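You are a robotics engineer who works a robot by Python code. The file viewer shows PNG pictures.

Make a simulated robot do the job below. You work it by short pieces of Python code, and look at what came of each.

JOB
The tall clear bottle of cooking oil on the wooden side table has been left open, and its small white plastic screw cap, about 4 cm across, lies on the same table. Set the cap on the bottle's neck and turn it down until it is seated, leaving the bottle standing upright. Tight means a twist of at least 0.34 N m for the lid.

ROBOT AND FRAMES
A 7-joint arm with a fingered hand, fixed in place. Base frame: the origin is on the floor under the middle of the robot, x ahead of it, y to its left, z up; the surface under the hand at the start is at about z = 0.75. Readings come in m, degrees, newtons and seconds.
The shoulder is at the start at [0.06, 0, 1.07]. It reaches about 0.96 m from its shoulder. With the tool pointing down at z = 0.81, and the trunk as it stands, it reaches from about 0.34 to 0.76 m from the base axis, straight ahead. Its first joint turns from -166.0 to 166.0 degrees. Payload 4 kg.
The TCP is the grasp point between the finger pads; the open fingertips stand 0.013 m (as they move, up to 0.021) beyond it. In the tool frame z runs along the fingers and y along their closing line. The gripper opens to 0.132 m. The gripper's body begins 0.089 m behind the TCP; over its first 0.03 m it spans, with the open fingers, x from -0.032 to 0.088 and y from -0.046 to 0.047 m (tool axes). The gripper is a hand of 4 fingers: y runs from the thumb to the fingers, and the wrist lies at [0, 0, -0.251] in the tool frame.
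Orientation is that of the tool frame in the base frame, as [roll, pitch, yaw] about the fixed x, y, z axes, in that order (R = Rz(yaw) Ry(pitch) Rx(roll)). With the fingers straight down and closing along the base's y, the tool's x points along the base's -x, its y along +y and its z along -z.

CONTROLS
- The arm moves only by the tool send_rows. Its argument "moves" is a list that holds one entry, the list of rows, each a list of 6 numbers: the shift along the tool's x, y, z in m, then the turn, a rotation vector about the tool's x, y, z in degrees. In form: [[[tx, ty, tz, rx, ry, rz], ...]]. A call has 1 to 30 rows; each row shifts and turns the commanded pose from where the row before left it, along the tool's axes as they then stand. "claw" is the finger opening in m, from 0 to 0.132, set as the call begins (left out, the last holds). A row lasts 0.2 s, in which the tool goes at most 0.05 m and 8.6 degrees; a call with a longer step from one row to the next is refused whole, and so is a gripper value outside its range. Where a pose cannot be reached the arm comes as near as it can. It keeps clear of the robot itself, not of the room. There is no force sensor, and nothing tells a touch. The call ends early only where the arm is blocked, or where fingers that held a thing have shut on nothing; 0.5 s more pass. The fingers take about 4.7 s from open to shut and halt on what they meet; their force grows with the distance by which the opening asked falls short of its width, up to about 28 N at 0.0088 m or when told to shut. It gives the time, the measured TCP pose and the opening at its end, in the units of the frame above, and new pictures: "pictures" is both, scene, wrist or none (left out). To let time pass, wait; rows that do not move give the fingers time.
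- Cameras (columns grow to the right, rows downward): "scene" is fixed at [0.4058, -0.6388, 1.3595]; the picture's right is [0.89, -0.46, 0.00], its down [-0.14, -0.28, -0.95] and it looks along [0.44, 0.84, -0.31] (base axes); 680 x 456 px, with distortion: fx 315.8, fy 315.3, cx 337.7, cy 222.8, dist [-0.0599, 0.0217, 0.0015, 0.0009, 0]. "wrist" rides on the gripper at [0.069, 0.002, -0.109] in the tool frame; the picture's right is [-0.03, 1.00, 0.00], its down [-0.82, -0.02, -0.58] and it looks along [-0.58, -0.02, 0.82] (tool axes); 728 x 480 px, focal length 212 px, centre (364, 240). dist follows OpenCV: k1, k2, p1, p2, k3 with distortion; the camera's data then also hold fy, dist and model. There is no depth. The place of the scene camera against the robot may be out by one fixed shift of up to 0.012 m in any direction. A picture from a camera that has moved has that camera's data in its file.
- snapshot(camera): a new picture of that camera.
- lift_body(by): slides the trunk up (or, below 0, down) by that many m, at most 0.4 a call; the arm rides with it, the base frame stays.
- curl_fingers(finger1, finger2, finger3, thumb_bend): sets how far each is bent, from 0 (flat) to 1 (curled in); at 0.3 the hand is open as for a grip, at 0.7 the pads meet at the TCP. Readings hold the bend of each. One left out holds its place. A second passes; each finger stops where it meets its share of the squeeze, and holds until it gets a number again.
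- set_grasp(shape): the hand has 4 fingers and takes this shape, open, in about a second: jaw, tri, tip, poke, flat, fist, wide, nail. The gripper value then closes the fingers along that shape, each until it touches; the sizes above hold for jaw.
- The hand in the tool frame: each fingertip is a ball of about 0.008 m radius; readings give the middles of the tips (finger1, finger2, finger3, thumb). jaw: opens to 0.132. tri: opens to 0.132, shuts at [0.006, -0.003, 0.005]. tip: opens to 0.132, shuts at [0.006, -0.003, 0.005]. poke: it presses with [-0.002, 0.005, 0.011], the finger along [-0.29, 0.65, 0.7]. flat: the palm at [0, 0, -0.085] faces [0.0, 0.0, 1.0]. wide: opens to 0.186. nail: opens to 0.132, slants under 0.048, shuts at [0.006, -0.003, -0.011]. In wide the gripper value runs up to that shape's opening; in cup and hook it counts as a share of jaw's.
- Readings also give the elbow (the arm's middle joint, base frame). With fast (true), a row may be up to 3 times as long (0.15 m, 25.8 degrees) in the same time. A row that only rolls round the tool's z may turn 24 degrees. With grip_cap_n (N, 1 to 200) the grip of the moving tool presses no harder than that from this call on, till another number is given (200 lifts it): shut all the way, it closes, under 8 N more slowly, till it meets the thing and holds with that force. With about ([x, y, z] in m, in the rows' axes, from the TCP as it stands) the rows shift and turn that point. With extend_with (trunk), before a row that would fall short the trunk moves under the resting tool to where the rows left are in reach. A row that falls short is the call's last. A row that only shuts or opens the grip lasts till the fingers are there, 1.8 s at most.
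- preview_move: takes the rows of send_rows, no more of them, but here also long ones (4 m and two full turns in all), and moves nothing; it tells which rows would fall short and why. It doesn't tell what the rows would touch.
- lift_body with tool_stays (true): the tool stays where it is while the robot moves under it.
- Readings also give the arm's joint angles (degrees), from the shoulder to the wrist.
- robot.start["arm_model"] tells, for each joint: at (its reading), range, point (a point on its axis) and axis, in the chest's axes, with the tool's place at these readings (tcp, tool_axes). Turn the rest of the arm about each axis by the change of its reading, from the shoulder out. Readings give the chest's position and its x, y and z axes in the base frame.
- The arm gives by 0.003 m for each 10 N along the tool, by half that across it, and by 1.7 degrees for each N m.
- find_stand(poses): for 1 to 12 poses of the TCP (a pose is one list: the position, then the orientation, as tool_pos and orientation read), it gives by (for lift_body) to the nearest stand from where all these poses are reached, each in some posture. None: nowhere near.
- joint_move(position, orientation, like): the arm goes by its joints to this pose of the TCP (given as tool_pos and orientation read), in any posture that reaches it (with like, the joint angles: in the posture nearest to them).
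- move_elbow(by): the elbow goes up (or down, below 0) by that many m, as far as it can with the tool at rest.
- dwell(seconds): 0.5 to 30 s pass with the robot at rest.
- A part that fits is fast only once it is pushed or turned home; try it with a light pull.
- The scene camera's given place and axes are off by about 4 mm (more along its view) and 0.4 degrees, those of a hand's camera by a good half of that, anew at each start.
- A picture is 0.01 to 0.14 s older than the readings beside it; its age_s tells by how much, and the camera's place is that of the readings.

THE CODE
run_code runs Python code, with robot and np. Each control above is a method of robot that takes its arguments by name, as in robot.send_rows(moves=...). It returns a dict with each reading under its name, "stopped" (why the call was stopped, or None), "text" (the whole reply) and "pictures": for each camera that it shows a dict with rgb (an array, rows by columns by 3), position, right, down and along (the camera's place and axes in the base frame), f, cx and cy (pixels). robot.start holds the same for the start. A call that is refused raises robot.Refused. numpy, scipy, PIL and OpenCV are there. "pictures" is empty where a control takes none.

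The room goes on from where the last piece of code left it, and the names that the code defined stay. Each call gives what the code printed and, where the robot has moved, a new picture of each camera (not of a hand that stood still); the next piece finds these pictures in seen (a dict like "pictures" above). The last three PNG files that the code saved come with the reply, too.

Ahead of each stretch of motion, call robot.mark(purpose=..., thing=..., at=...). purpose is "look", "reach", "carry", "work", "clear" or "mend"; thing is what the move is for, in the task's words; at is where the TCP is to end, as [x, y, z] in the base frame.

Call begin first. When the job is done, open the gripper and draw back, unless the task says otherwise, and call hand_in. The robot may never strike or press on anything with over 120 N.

Request:
begin()

```text
The code runs in /workdir/runs/start0.
clock: 0.0
tool_pos: [0.3571, 0.4347, 1.1624]
orientation: [-179.9, 0.0, -180.0]
grip_width: 0.1319
shape: jaw
bend: [0.3, 0.3, 0.3, 0.3]
fingertips: [[0.0174, 0.0735, 0.005], [-0.0182, 0.0734, 0.0048], [-0.0168, -0.0744, 0.0052], [0.0179, -0.0736, 0.0046]]
joint angles: [-54.0, 26.1, 2.8, 65.4, -1.2, 88.5, -33.4]
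elbow: [0.1734, 0.1587, 1.3858]
trunk travel left (down, up): [-0.515, 0.075]
chest position: [0.0005, 0.0004, 1.0696]
chest axes: [[1.0, -0.0002, -0.0001], [0.0002, 1.0, -0.0001], [0.0001, 0.0001, 1.0]]
at 0 s; pictures: scene, wrist
```

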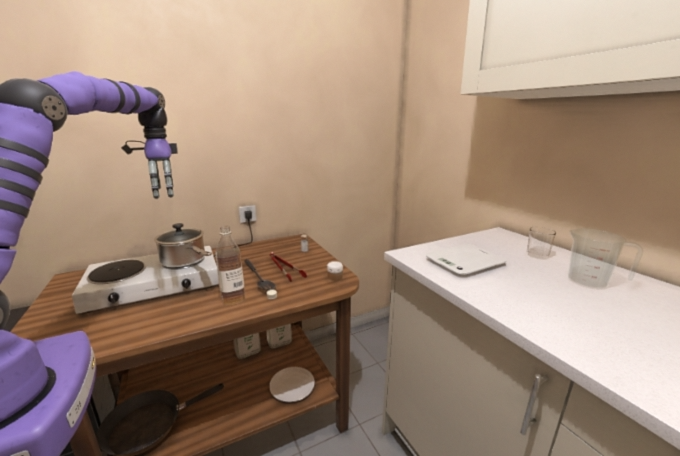

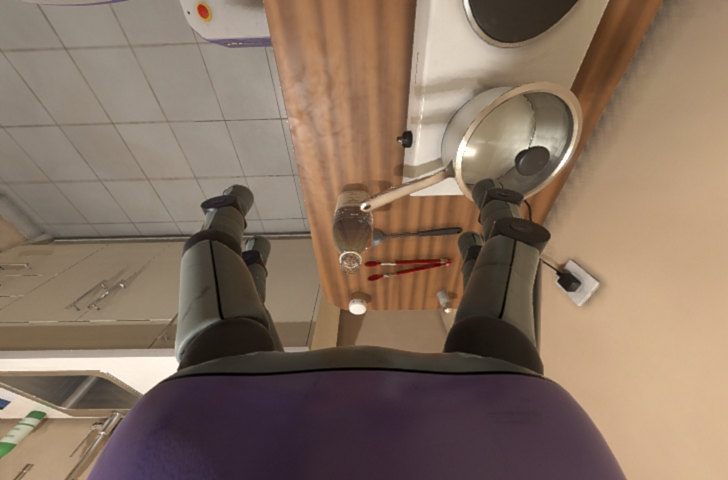

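```python
from PIL import Image
import cv2
s=robot.start
print(s.keys())
for k,p in s['pictures'].items():
    print(k,{a:b for a,b in p.items() if a!='rgb'})
print(s['arm_model'])
def crop(p,box,sc,name):
    im=Image.fromarray(np.asarray(p['rgb']).astype(np.uint8)).crop(box)
    im=im.resize((im.width*sc,im.height*sc),Image.BICUBIC); im.save(name)
S0=s['pictures']['scene'];W0=s['pictures']['wrist']
crop(S0,(170,200,370,330),6,'a.png')
crop(W0,(300,150,480,330),6,'b.png')
```

```text
dict_keys(['stopped', 'text', 'clock', 'tool_pos', 'orientation', 'grip_width', 'shape', 'bend', 'fingertips', 'joint angles', 'elbow', 'trunk travel left (down, up)', 'chest position', 'chest axes', 'pictures', 'arm_model'])
scene {'position': array([ 0.4058, -0.6388,  1.3595]), 'right': array([ 0.8888, -0.4583,  0.    ]), 'down': array([-0.1428, -0.2769, -0.9502]), 'along': array([ 0.4354,  0.8446, -0.3116]), 'f': 315.8, 'cx': 337.7, 'cy': 222.8, 'fy': 315.3, 'dist': array([-0.0599,  0.0217,  0.0015,  0.0009,  0.    ]), 'model': 'radial', 'age_s': 0.051}
wrist {'position': array([0.2889, 0.4366, 1.2709]), 'right': array([ 2.660e-02,  9.997e-01, -3.000e-04]), 'down': array([ 0.8164, -0.0216,  0.5771]), 'along': array([ 0.5769, -0.0156, -0.8167]), 'f': 211.6, 'cx': 364.0, 'cy': 240.0, 'age_s': 0.018}
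{'at': [-53.97, 26.12, 2.84, 65.41, -1.25, 88.49, -33.42], 'range': [[-164.0, 164.0], [-84.0, 118.0], [-147.0, 147.0], [2.0, 147.0], [-164.0, 164.0], [-115.0, 115.0], [-172.0, 172.0]], 'point': [[0.0599, -0.0001, -0.1654], [0.0598, -0.0001, 0.0002], [0.0886, 0.0393, 0.0998], [0.1738, 0.1597, 0.3156], [0.2333, 0.2483, 0.3503], [0.3571, 0.4357, 0.3444], [0.3571, 0.4357, 0.2744]], 'axis': [[0.0001, 0.0001, -1.0], [-0.8087, 0.5883, 0.0], [0.2589, 0.356, 0.8979], [-0.8339, 0.5515, 0.0218], [0.551, 0.8341, -0.0262], [-0.8344, 0.5512, 0.0], [0.0001, 0.0002, -1.0]], 'slides': [False, False, False, False, False, False, False], 'tcp': [0.3571, 0.4358, 0.0931], 'tool_axes': [[-1.0, 0.0005, -0.0001], [0.0005, 1.0, 0.0002], [0.0001, 0.0002, -1.0]]}
at 0 s; pictures: a.png, b.png
```

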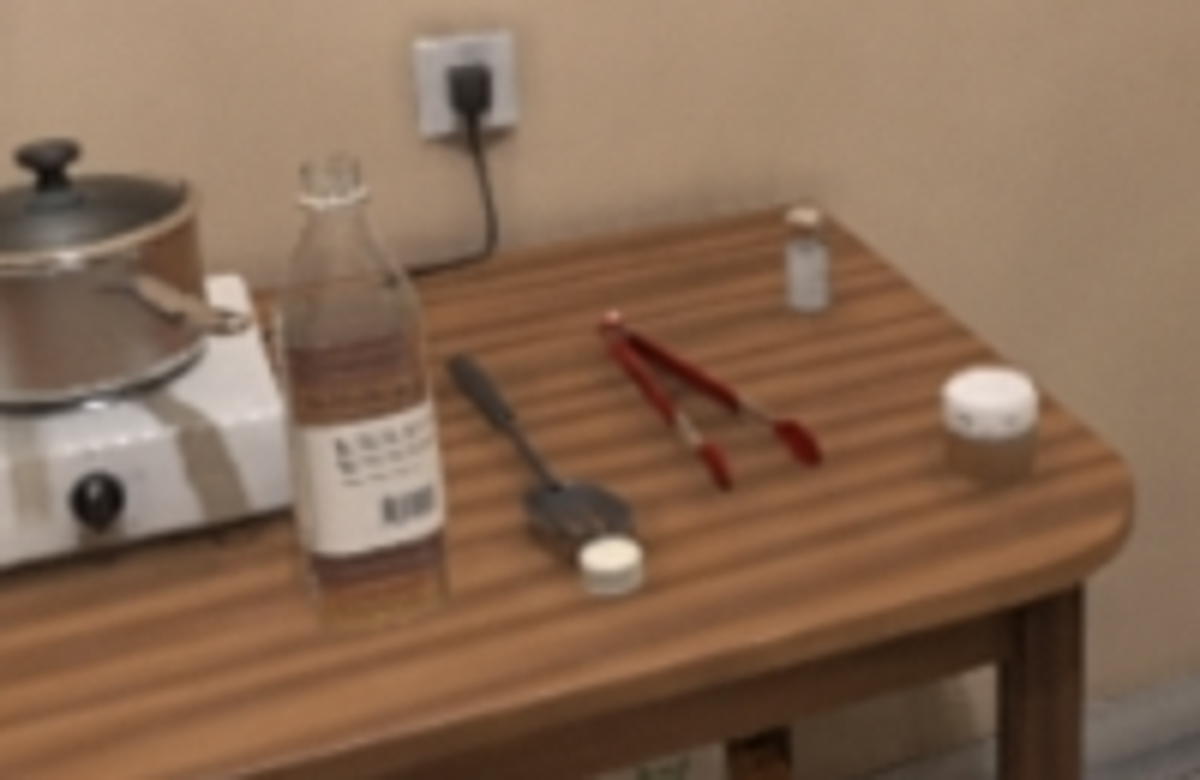

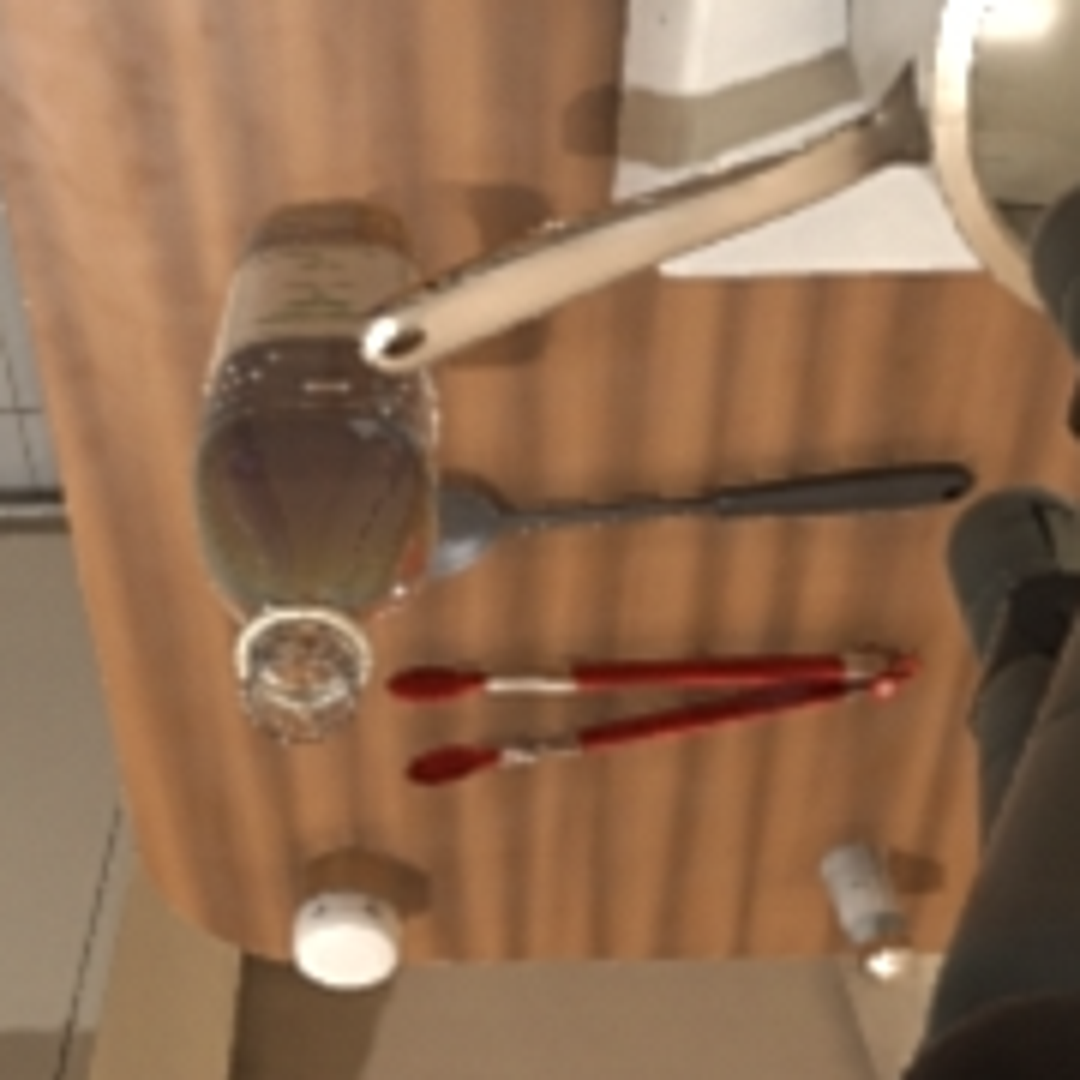

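```python
from scipy.spatial.transform import Rotation as Rot
def ray(p,u,v):
    if 'dist' in p:
        K=np.array([[p['f'],0,p['cx']],[0,p['fy'],p['cy']],[0,0,1]])
        x,y=cv2.undistortPoints(np.array([[[u,v]]],float),K,np.array(p['dist']))[0,0]
    else: x=(u-p['cx'])/p['f'];y=(v-p['cy'])/p['f']
    d=x*np.array(p['right'])+y*np.array(p['down'])+np.array(p['along'])
    return np.array(p['position']),d/np.linalg.norm(d)
def proj(p,X):
    X=np.atleast_2d(X)-p['position']
    c=np.stack([X@p['right'],X@p['down'],X@p['along']],1)
    K=np.array([[p['f'],0,p['cx']],[0,p.get('fy',p['f']),p['cy']],[0,0,1]])
    return cv2.projectPoints(c,np.zeros(3),np.zeros(3),K,np.array(p.get('dist',np.zeros(5)),float))[0][:,0]
def tri(*rs):
    A=np.zeros((3,3));b=np.zeros(3)
    for o,d in rs:
        M=np.eye(3)-np.outer(d,d);A+=M;b+=M@o
    X=np.linalg.solve(A,b)
    return X,[round(float(np.linalg.norm(np.cross(X-o,d))),4) for o,d in rs]
def onz(r,z): o,d=r; return o+d*(z-o[2])/d[2]
sa=lambda x,y:ray(S0,170+x/6-.5,200+y/6-.5)
wb=lambda x,y:ray(W0,300+x/6-.5,150+y/6-.5)
np.set_printoptions(precision=4,suppress=True)
print('neck ring',tri(sa(333,197),wb(303,665)))
print('neck top',tri(sa(330,162),wb(298,692)))
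print('jar top',tri(sa(990,387),wb(346,952)))
print('tong tip1',tri(sa(725,487),wb(390,686)))
print('tong tip2',tri(sa(818,463),wb(408,774)))
print('tong hinge',tri(sa(612,320),wb(895,675)))
print('spat end',tri(sa(455,357),wb(972,480)))
print('salt top',tri(sa(803,215),wb(886,964)))
print('handle end',tri(sa(243,322),wb(368,345)))
for z in (.75,.765,.77): print('cap',z,onz(sa(611,551),z), onz(sa(611,578),z))
print('bottle base',onz(sa(382,600),.75))
```

```text
neck ring (array([0.5209, 0.4072, 1.0029]), [0.0015, 0.0015])
neck top (array([0.5191, 0.4074, 1.021 ]), [0.0048, 0.0048])
jar top (array([0.9221, 0.396 , 0.8008]), [0.0048, 0.0048])
tong tip1 (array([0.7453, 0.426 , 0.7587]), [0.0005, 0.0005])
tong tip2 (array([0.8142, 0.4345, 0.7561]), [0.0001, 0.0001])
tong hinge (array([0.7434, 0.6931, 0.7688]), [0.0064, 0.0064])
spat end (array([0.6265, 0.7091, 0.7578]), [0.004, 0.004])
salt top (array([0.9092, 0.7036, 0.8245]), [0.0047, 0.0047])
handle end (array([0.4634, 0.4269, 0.9291]), [0.0047, 0.0047])
cap 0.75 [0.6599 0.3957 0.75  ] [0.651  0.3646 0.75  ]
cap 0.765 [0.6537 0.3702 0.765 ] [0.6449 0.3399 0.765 ]
cap 0.77 [0.6516 0.3618 0.77  ] [0.6429 0.3317 0.77  ]
bottle base [0.5213 0.4017 0.75  ]
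at 0 s; pictures: none, as the robot has not moved
```

```python
from scipy.interpolate import CubicSpline, PchipInterpolator
from scipy.spatial.transform import Slerp
def Rdown(xdir): return Rot.from_euler('xyz',[180,0,xdir],degrees=True)
def pose(r): return np.array(r['tool_pos']),Rot.from_euler('xyz',r['orientation'],degrees=True)
def mkrows(P,R,poses):
    rows=[]
    for p,r in poses:
        rows.append([float(v) for v in np.r_[R.inv().apply(p-P),(R.inv()*r).as_rotvec(degrees=True)]])
        P,R=p,r
    return rows
def path(P,R,way,R1,n,ease=True):
    pts=np.array([P]+[np.array(w,float) for w in way])
    d=np.r_[0,np.cumsum(np.linalg.norm(np.diff(pts,axis=0),axis=1)+1e-9)];d/=d[-1]
    f=PchipInterpolator(d,pts)
    t=np.arange(1,n+1)/n
    if ease: t=0.5*t+0.5*(3*t*t-2*t**3)
    sl=Slerp([0,1],Rot.concatenate([R,R1]))
    return [(f(a),sl(min(a,1))) for a in t]
print(robot.find_stand(poses=[[0.652,0.363,0.765,180,0,-80],[0.521,0.407,1.05,180,0,-70],[0.521,0.407,1.0,180,0,70]])['text'])
P0,R0=pose(s)
ps=path(P0,R0,[(0.53,0.385,1.13),(0.63,0.36,1.03),(0.652,0.363,0.87),(0.652,0.363,0.765)],Rdown(-80),24)
r=robot.preview_move(moves=[mkrows(P0,R0,ps)]);print(r)
print('spatula', [onz(sa(*q),.755) for q in [(530,500),(630,510),(632,535),(560,550)]])
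crop(S0,(100,70,200,210),7,'a.png')
crop(S0,(205,215,295,310),10,'b.png')
```

```text
by: None
{'stopped': None, 'text': 'would fall short: row 13 (row 13: the arm is stretched; short by 0.028 m and 5.0 degrees; another posture of the arm reaches the last pose; with extend_with the robot looks for a place from which the rows are in reach)\nfingertips at the last pose, as now bent (base frame): [[0.582, 0.334, 0.76], [0.576, 0.369, 0.76], [0.722, 0.395, 0.76], [0.728, 0.359, 0.76]]', 'would fall short': 'row 13 (row 13: the arm is stretched; short by 0.028 m and 5.0 degrees; another posture of the arm reaches the last pose; with extend_with the robot looks for a place from which the rows are in reach)', 'fingertips at the last pose, as now bent (base frame)': [[0.582, 0.334, 0.76], [0.576, 0.369, 0.76], [0.722, 0.395, 0.76], [0.728, 0.359, 0.76]], 'pictures': {}}
spatula [array([0.6287, 0.4739, 0.755 ]), array([0.6832, 0.4317, 0.755 ]), array([0.6751, 0.4003, 0.755 ]), array([0.6299, 0.4026, 0.755 ])]
at 0 s; pictures: scene, wrist, a.png, b.png
```

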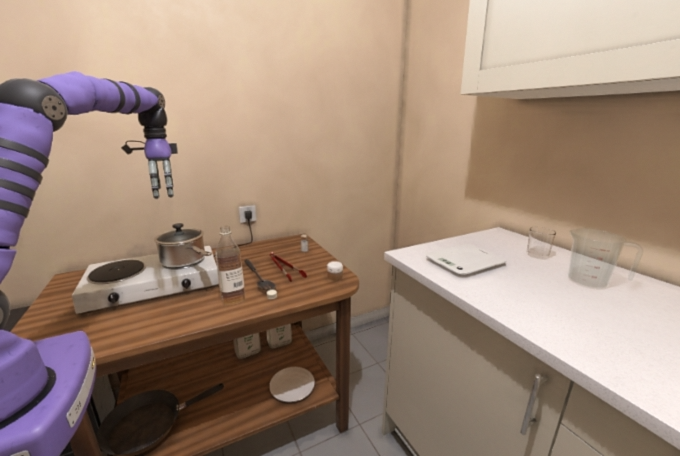

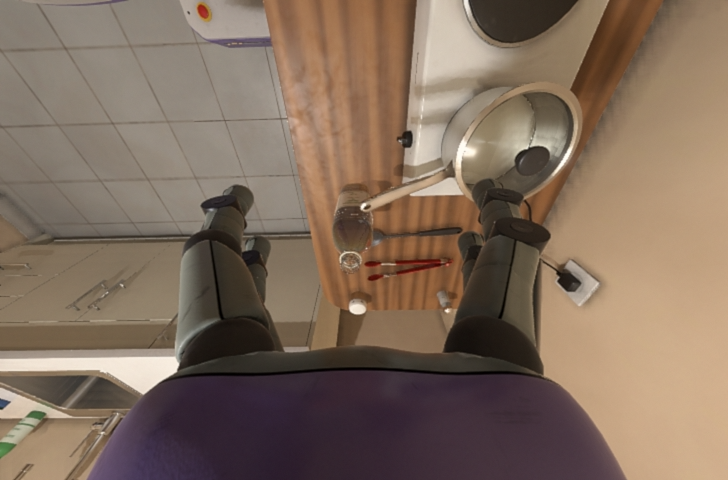

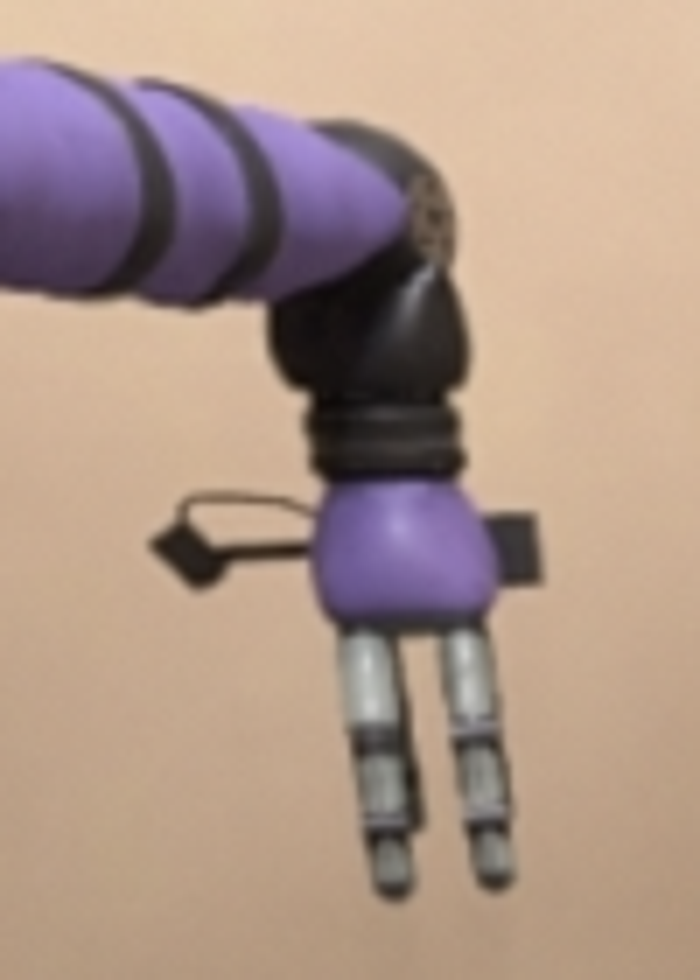

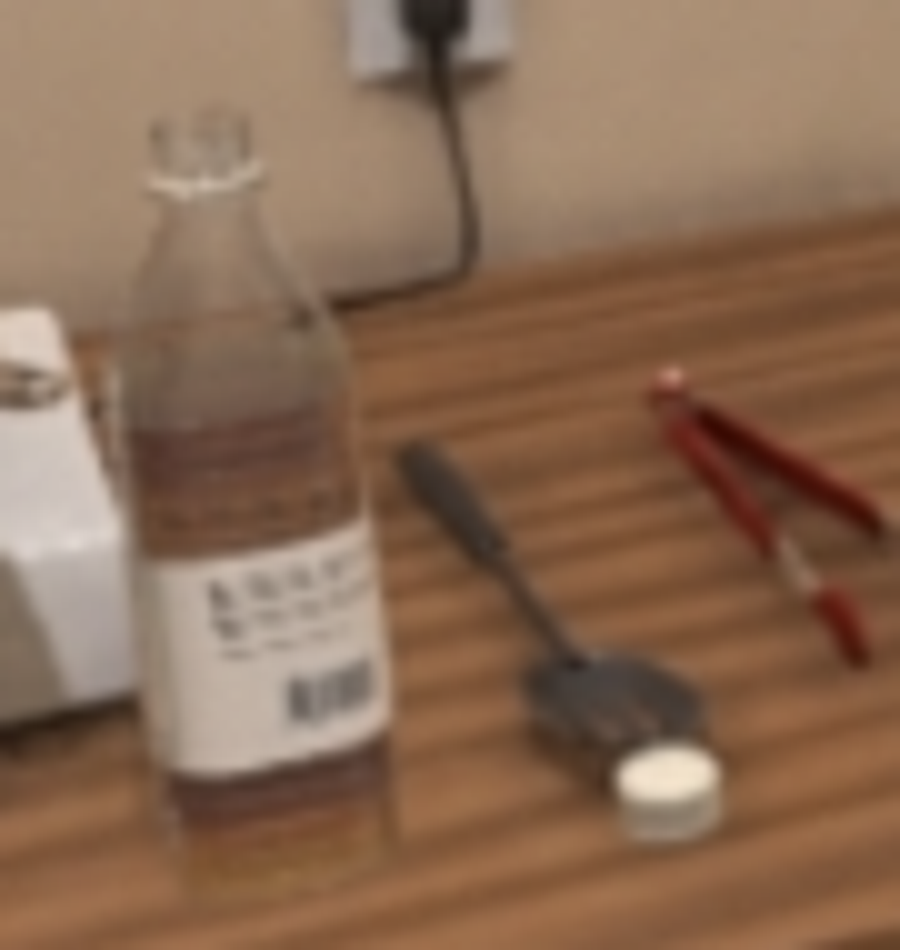

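```python
for p in [[0.652,0.363,0.765,180,0,-80],[0.645,0.358,0.765,180,0,-80],[0.64,0.35,0.765,180,0,-80],[0.652,0.363,0.82,180,0,-80],[0.521,0.407,1.05,180,0,-70],[0.521,0.407,1.0,180,0,70]]:
    print(p,robot.find_stand(poses=[p])['text'])
am=s['arm_model']
pt=np.array(am['point']);ax=np.array(am['axis']);q0=np.array(am['at'])
def fk(q,chest=np.array([0.0005,0.0004,1.0696])):
    R=Rot.identity();t=np.zeros(3);J=[]
    for i in range(7):
        J.append(R.apply(pt[i])+t+chest)
        Ri=Rot.from_rotvec(ax[i]/np.linalg.norm(ax[i])*np.radians(q[i]-q0[i]))
        t=t+R.apply(pt[i]-Ri.apply(pt[i]));R=R*Ri
    return R.apply(am['tcp'])+t+chest,R*Rot.from_matrix(np.array(am['tool_axes']).T),np.array(J)
for e in (2,5,10,15,20,30):
    J=fk([0,90,0,e,0,90,0])[2];print(e,np.linalg.norm(J[5]-J[1]))
for way in ([(0.50,0.375,1.10),(0.60,0.345,1.0),(0.645,0.358,0.86),(0.652,0.363,0.81),(0.652,0.363,0.765)],):
    ps=path(P0,R0,way,Rdown(-80),24)
    r=robot.preview_move(moves=[mkrows(P0,R0,ps)]);print(r['text'])
```

```text
[0.652, 0.363, 0.765, 180, 0, -80] by: None
[0.645, 0.358, 0.765, 180, 0, -80] by: None
[0.64, 0.35, 0.765, 180, 0, -80] by: None
[0.652, 0.363, 0.82, 180, 0, -80] by: None
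[0.521, 0.407, 1.05, 180, 0, -70] by: 0.0
[0.521, 0.407, 1.0, 180, 0, 70] by: 0.0
2 0.7012600847640987
5 0.7026625854354656
10 0.7039329002733103
15 0.7038673394467367
20 0.7024660289019025
30 0.6956694886140385
every row is in reach
fingertips at the last pose, as now bent (base frame): [[0.582, 0.334, 0.76], [0.576, 0.369, 0.76], [0.721, 0.395, 0.76], [0.728, 0.359, 0.76]]
at 0 s; pictures: scene, wrist
```

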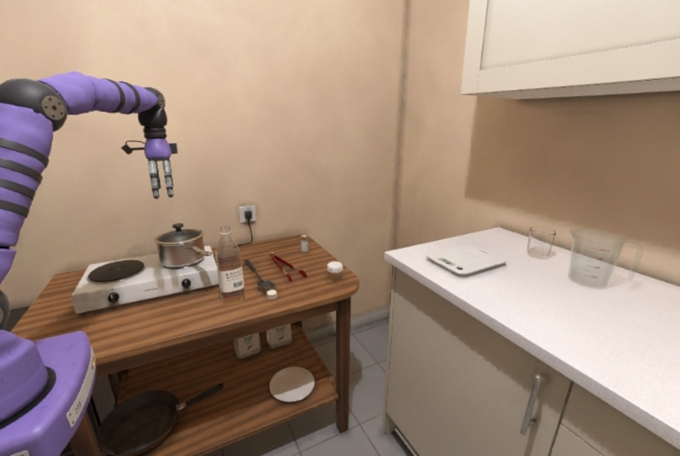

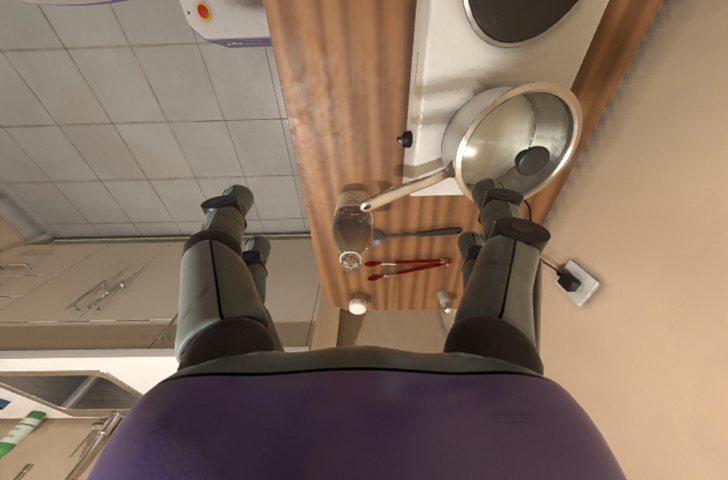

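```python
CP,CR=P0.copy(),R0
log=[]
def go(poses,**kw):
    global CP,CR
    r=robot.send_rows(moves=[mkrows(CP,CR,poses)],**kw)
    CP,CR=np.array(poses[-1][0]),poses[-1][1]
    p,R=pose(r)
    print(r['text']);print('stopped',r['stopped'],'| cmd',CP,'err',p-CP,'rot err(base)',(R*CR.inv()).as_rotvec(degrees=True))
    log.append((CP.copy(),CR,r))
    return r
robot.mark(purpose="reach",thing="white plastic screw cap",at=[0.652,0.363,0.765])
r1=go(path(CP,CR,[(0.545,0.35,1.10)],Rdown(-92),13),claw=0.075,pictures='both')
W1=r1['pictures']['wrist'];S1=r1['pictures']['scene']
print(proj(W1,[[0.521,0.407,1.003],[0.652,0.363,0.768]]))
crop(W1,(270,100,470,300),5,'a.png')
```

```text
clock: 3.1
tool_pos: [0.5464, 0.3536, 1.0983]
orientation: [-179.9, 0.0, -92.0]
grip_width: 0.0751
shape: jaw
bend: [0.48, 0.48, 0.48, 0.48]
fingertips: [[0.0182, 0.0444, 0.0051], [-0.0183, 0.0457, 0.0057], [-0.0177, -0.0454, 0.0055], [0.0189, -0.0458, 0.0065]]
joint angles: [-28.1, 41.2, 17.5, 52.1, -11.5, 88.1, -136.2]
elbow: [0.2921, 0.1354, 1.3249]
joints allow a turn about the tool's z of: [330.0, -40.0]
trunk travel left (down, up): [-0.515, 0.075]
chest position: [0.0003, 0.0005, 1.0696]
chest axes: [[1.0, -0.0002, 0.0], [0.0002, 1.0, -0.0002], [0.0, 0.0002, 1.0]]
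stopped None | cmd [0.545 0.35  1.1  ] err [ 0.0014  0.0036 -0.0017] rot err(base) [-0.0035 -0.0999 -0.    ]
[[391.0017 225.4568]
 [311.0005 146.3248]]
at 3 s; pictures: scene, wrist, a.png
```

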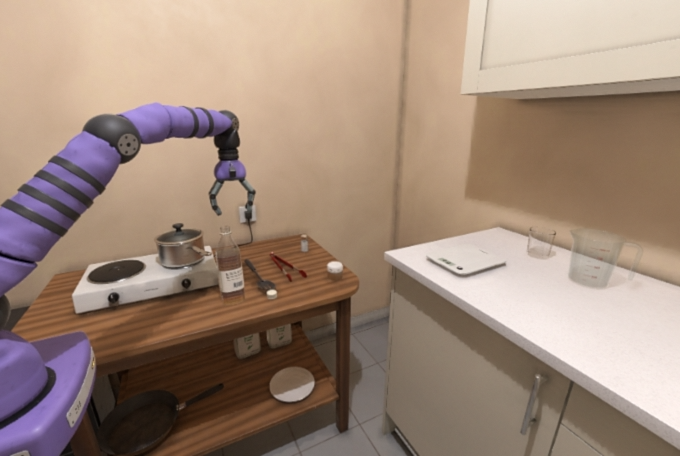

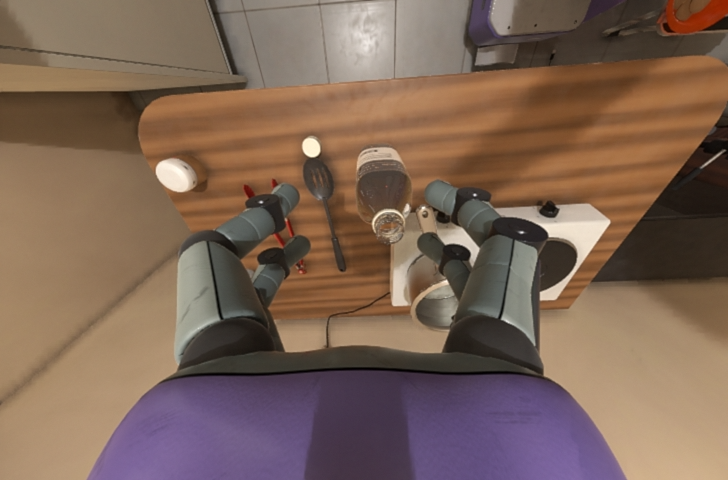

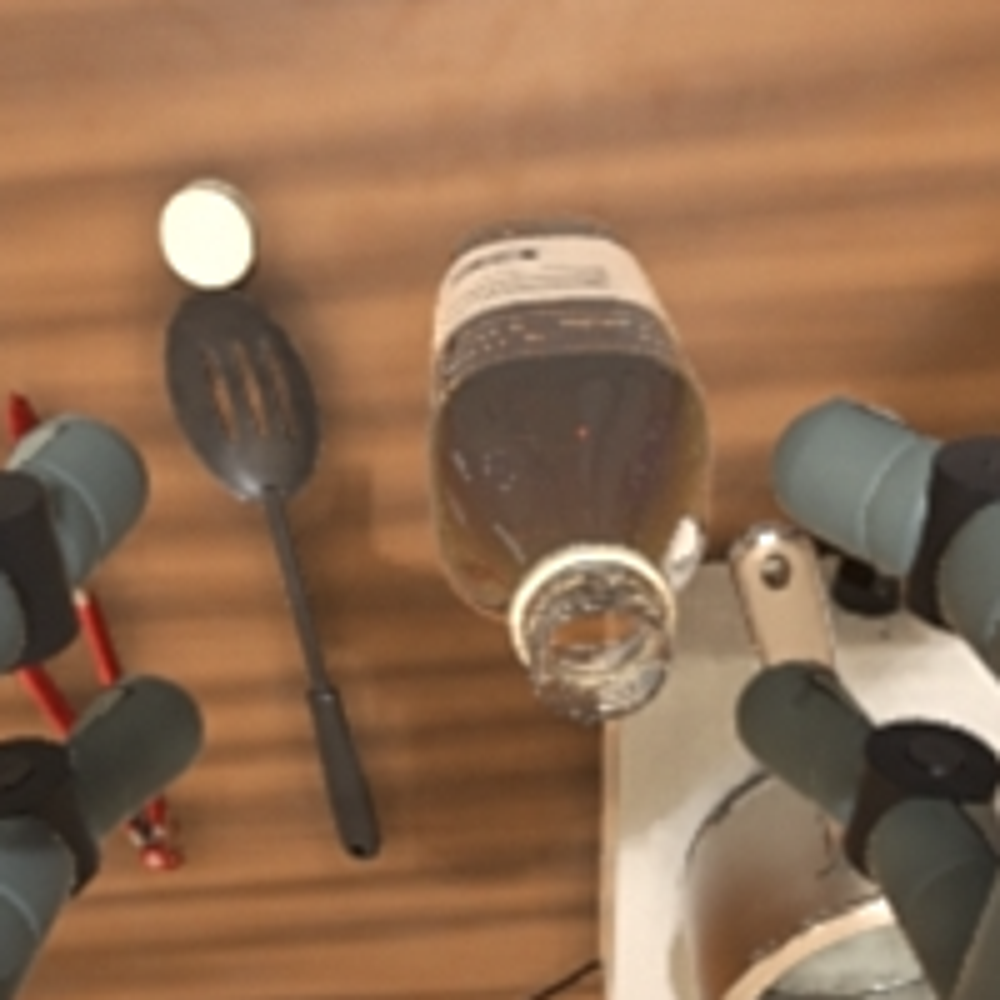

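```python
wa=lambda x,y:ray(W1,270+x/5-.5,100+y/5-.5)
sb=lambda x,y:ray(S0,205+x/10-.5,215+y/10-.5)
print('fk',fk(r1['joint angles'])[0], fk(s['joint angles'])[0])
print('cap top',tri(wa(205,238),sb(668,772)))
print('ring',tri(wa(593,618),wb(303,665)),tri(wa(593,618),wb(303,665),sb(206,176)))
print('neck top',tri(wa(599,657),wb(298,692)),tri(wa(599,657),wb(298,692),sb(200,122)))
print('spoon end',tri(wa(364,858),wb(972,480)))
print('tong tip1',tri(wa(15,395),wb(390,686)))
for q in [(160,228),(253,248),(200,188),(212,288)]: print(onz(wa(*q),.768))
for q in [(210,288),(175,310),(255,303),(165,360),(318,420)]: print('spoon',onz(wa(*q),.762))
crop(W1,(360,195,420,255),16,'a.png')
crop(W0,(325,235,375,285),18,'b.png')
```

```text
fk [0.5455 0.3528 1.0987] [0.3574 0.4363 1.1629]
cap top (array([0.6528, 0.3646, 0.767 ]), [0.0007, 0.0007])
ring (array([0.5237, 0.4067, 0.9977]), [0.0002, 0.0002]) (array([0.5225, 0.4063, 1.0022]), [0.0024, 0.0022, 0.0026])
neck top (array([0.5229, 0.4071, 1.0114]), [0.0016, 0.0016]) (array([0.5216, 0.4063, 1.0188]), [0.0034, 0.0051, 0.005])
spoon end (array([0.6353, 0.7186, 0.7401]), [0.0021, 0.0021])
tong tip1 (array([0.7544, 0.4262, 0.7486]), [0.0008, 0.0008])
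[0.6698 0.3597 0.768 ]
[0.6353 0.3691 0.768 ]
[0.6515 0.3468 0.768 ]
[0.6543 0.3829 0.768 ]
spoon [0.6566 0.3843 0.762 ]
spoon [0.6726 0.3919 0.762 ]
spoon [0.6395 0.3912 0.762 ]
spoon [0.6814 0.4118 0.762 ]
spoon [0.6211 0.4414 0.762 ]
at 3 s; pictures: a.png, b.png
```

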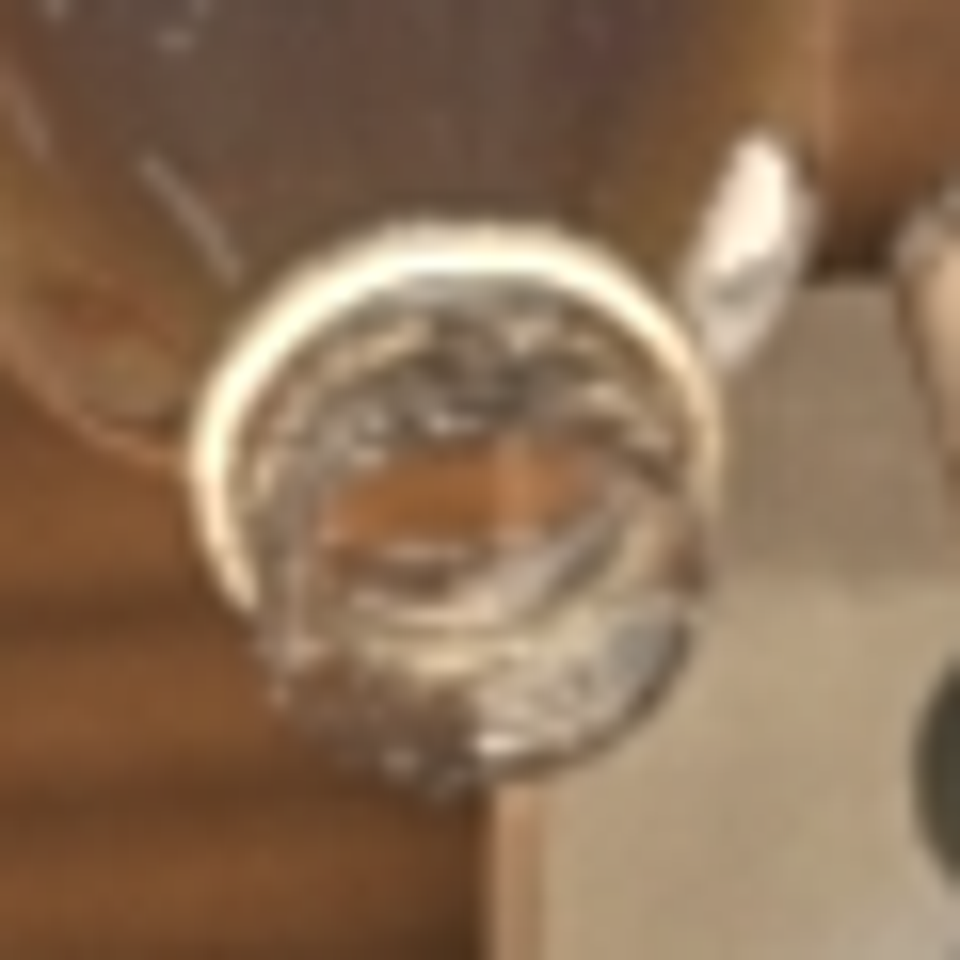

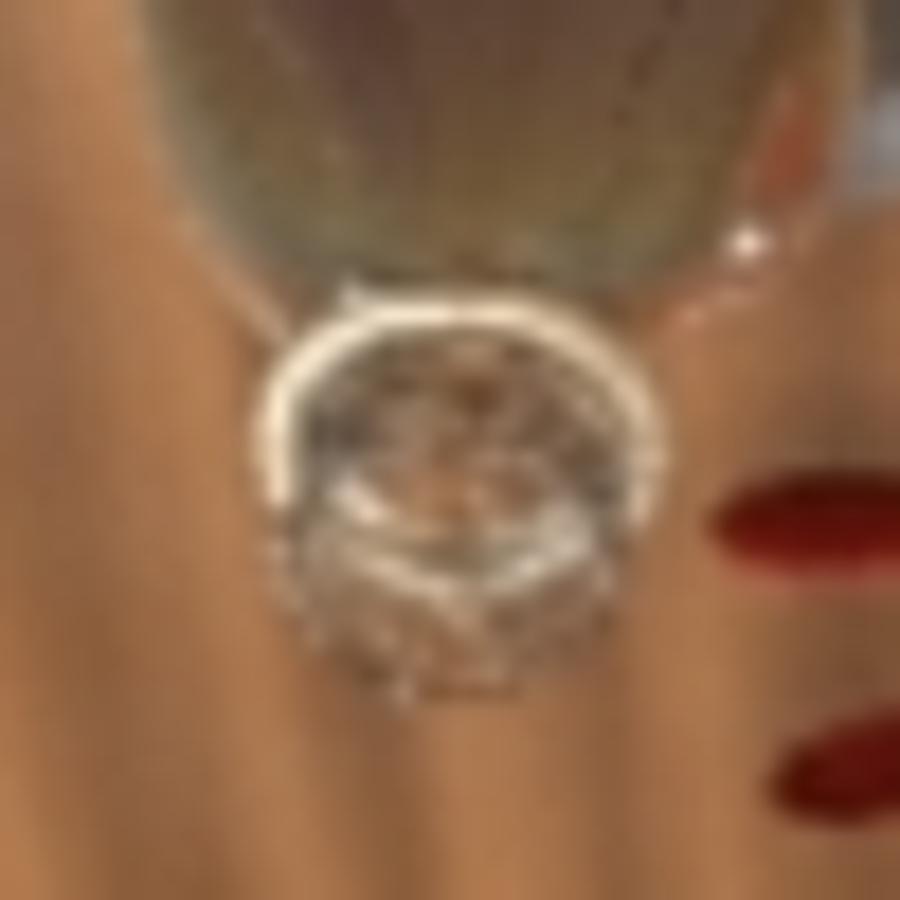

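```python
crop(S1,(190,130,290,240),9,'a.png')
def ony(r,y): o,d=r; return o+d*(y-o[1])/d[1]
P,R=pose(r1)
print(proj(S1,R.apply(r1['fingertips'])+P))
print(proj(W1,R.apply(r1['fingertips'])+P))
print(ony(ray(S1,208.5,194),0.372),ony(ray(S1,256,193),0.335))
def overlay(p,box,sc,curves,name):
    im=cv2.resize(np.asarray(p['rgb']).astype(np.uint8)[box[1]:box[3],box[0]:box[2]],None,fx=sc,fy=sc,interpolation=cv2.INTER_CUBIC)
    cols=[(0,255,0),(255,0,0),(0,200,255),(255,0,255),(255,255,0)]
    for i,c in enumerate(curves):
        uv=(proj(p,c)+.5-np.array(box[:2]))*sc-.5
        for a in uv: cv2.circle(im,(int(round(a[0])),int(round(a[1]))),1,cols[i%5],-1)
    Image.fromarray(im).save(name)
th=np.linspace(0,2*np.pi,72,endpoint=False)
def circ(c,r): return np.array(c)+r*np.c_[np.cos(th),np.sin(th),0*th]
def sq(c,h,yaw,n=4):
    rr=h/(abs(np.cos(th))**n+abs(np.sin(th))**n)**(1/n);a=th+np.radians(yaw)
    return np.array(c)+np.c_[rr*np.cos(a),rr*np.sin(a),0*th]
cs=[sq((0.5237,0.4067,z),.039,3) for z in (.747,.78,.85,.92)]
overlay(W1,(290,120,440,260),7,cs,'b.png');overlay(S0,(205,215,295,310),10,cs,'c.png')
```

```text
[[218.2723 212.7506]
 [216.7373 210.0355]
 [246.1531 206.6266]
 [248.3403 209.6763]]
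[[441.9538 201.5103]
 [433.6854 250.1531]
 [301.2129 252.3779]
 [288.7918 203.0866]]
[0.4828 0.372  1.1463] [0.62   0.335  1.1419]
at 3 s; pictures: a.png, b.png, c.png
```

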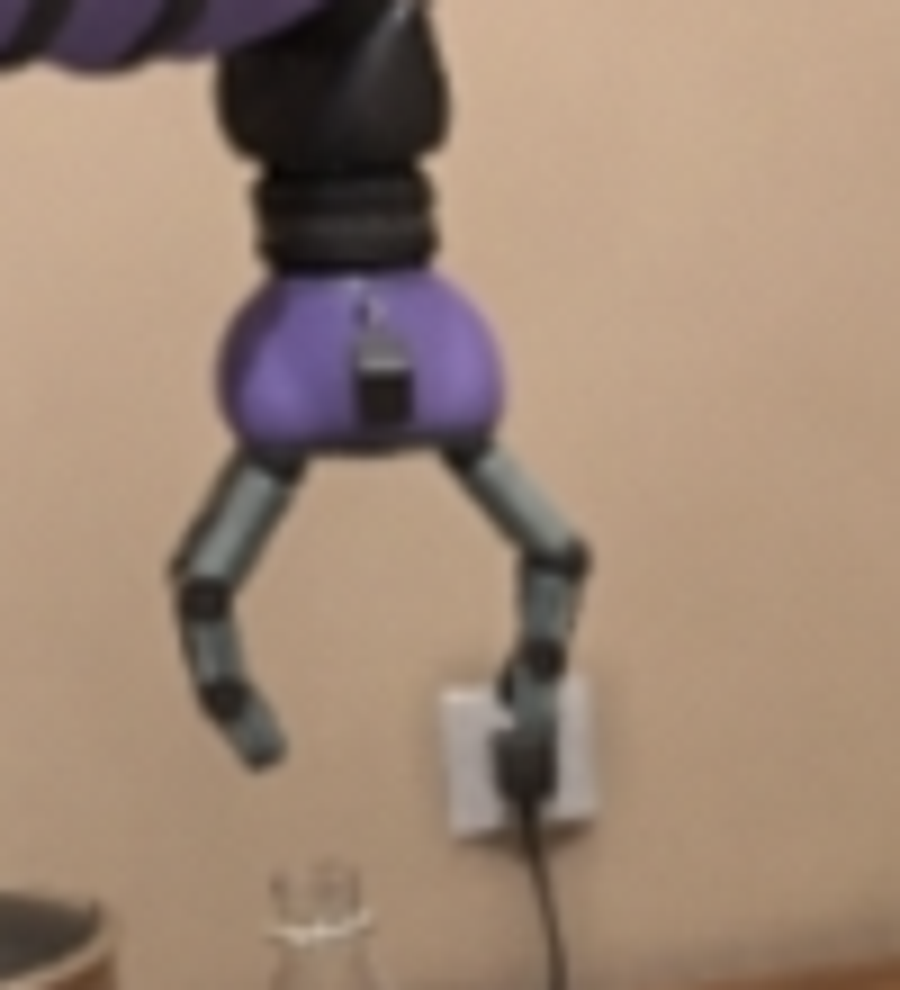

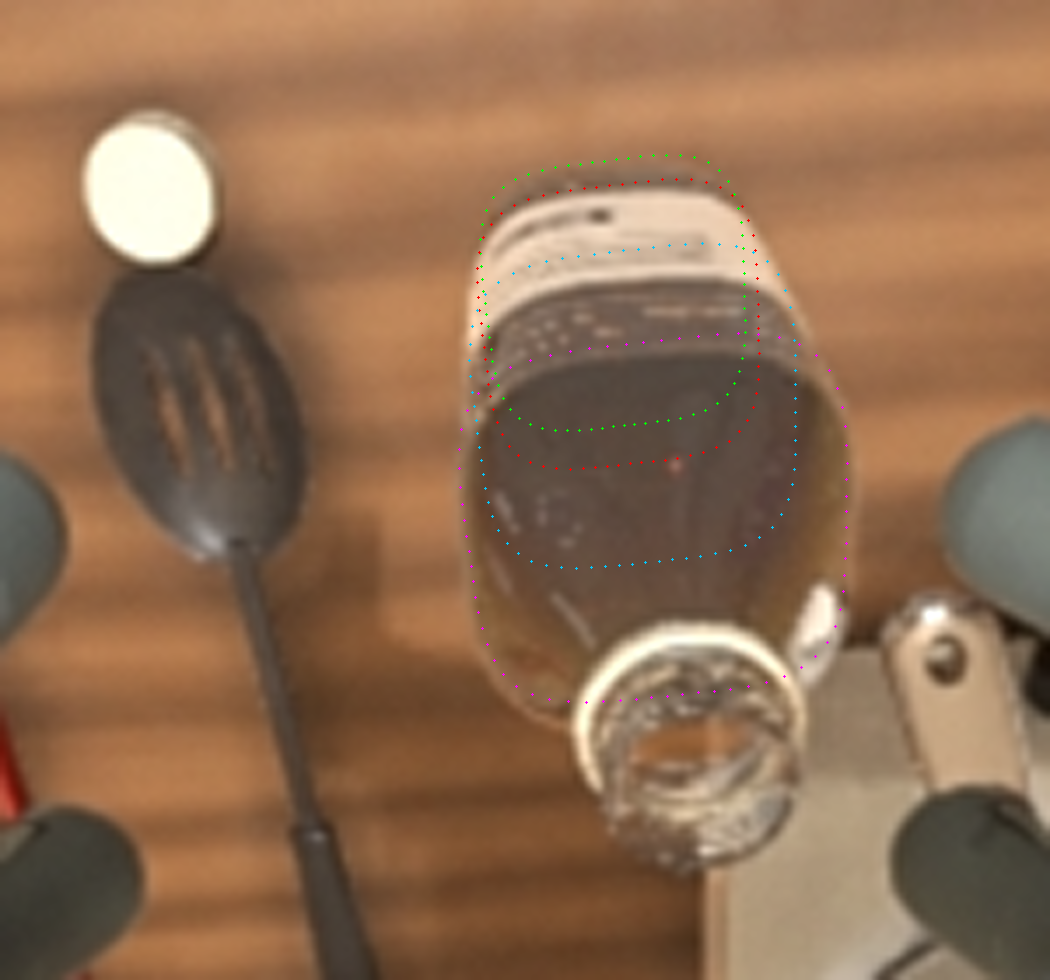

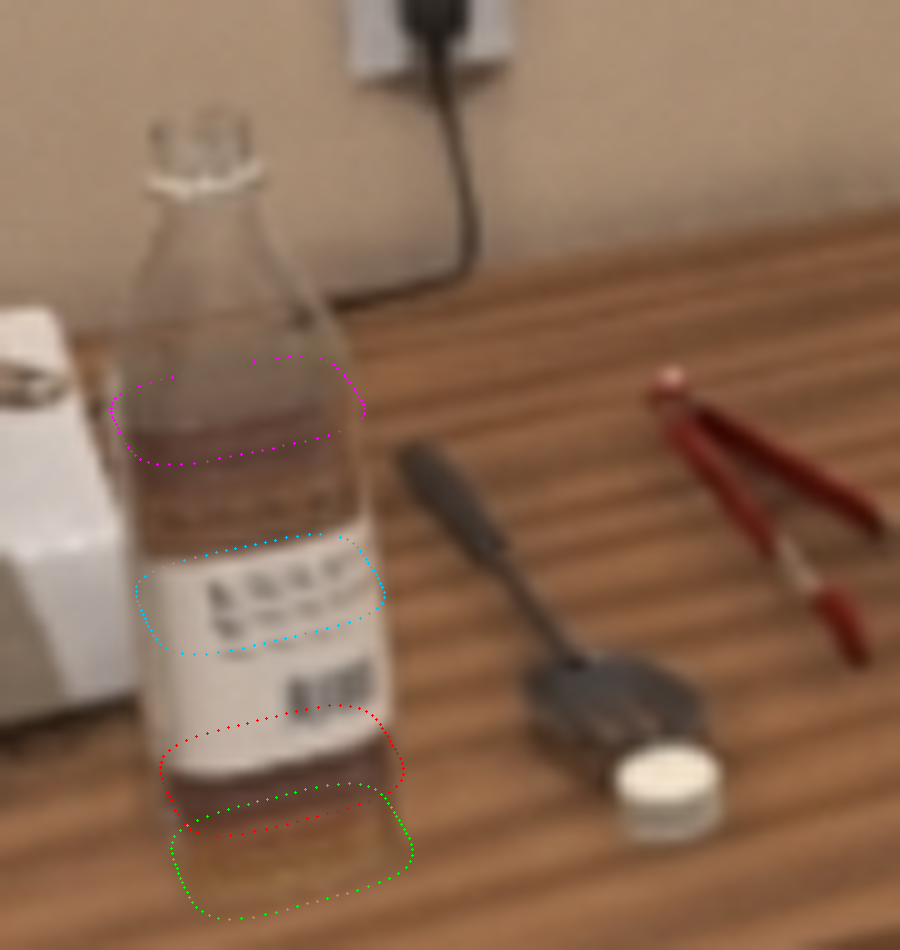

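```python
CP=np.array([0.546,0.3528,1.0988])
ps=path(CP,CR,[(0.606,0.335,1.045),(0.638,0.338,0.96),(0.650,0.355,0.875),(0.6525,0.3635,0.805)],Rdown(-93),11)
pv=robot.preview_move(moves=[mkrows(CP,CR,ps)]);print(pv['text'])
if 'every row' in pv['text']:
    r2=go(ps,claw=0.055,pictures='both')
    W2=r2['pictures']['wrist'];S2=r2['pictures']['scene']
    print('fk',fk(r2['joint angles'],np.array(r2['chest position']))[0])
    crop(W2,(270,130,470,300),5,'a.png');crop(S2,(190,180,330,320),7,'b.png')
```

```text
every row is in reach
fingertips at the last pose, as now bent (base frame): [[0.606, 0.347, 0.801], [0.608, 0.383, 0.801], [0.698, 0.378, 0.801], [0.697, 0.342, 0.8]]
clock: 5.8
tool_pos: [0.6517, 0.3626, 0.8041]
orientation: [179.9, 0.2, -93.1]
grip_width: 0.055
shape: jaw
bend: [0.53, 0.53, 0.53, 0.53]
fingertips: [[0.0182, 0.0348, 0.0058], [-0.0185, 0.0348, 0.0055], [-0.0182, -0.0351, 0.0055], [0.0176, -0.0343, 0.0054]]
joint angles: [-27.5, 76.6, 15.4, 31.8, -15.4, 72.7, -141.1]
elbow: [0.382, 0.1805, 1.1189]
joints allow a turn about the tool's z of: [330.0, -30.0]
trunk travel left (down, up): [-0.515, 0.075]
chest position: [0.0005, 0.0004, 1.0696]
chest axes: [[1.0, -0.0002, -0.0001], [0.0002, 1.0, 0.0], [0.0001, 0.0, 1.0]]
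stopped None | cmd [0.6525 0.3635 0.805 ] err [-0.0008 -0.0009 -0.0009] rot err(base) [ 0.205   0.0892 -0.0998]
fk [0.6514 0.3632 0.8053]
at 6 s; pictures: scene, wrist, a.png, b.png
```

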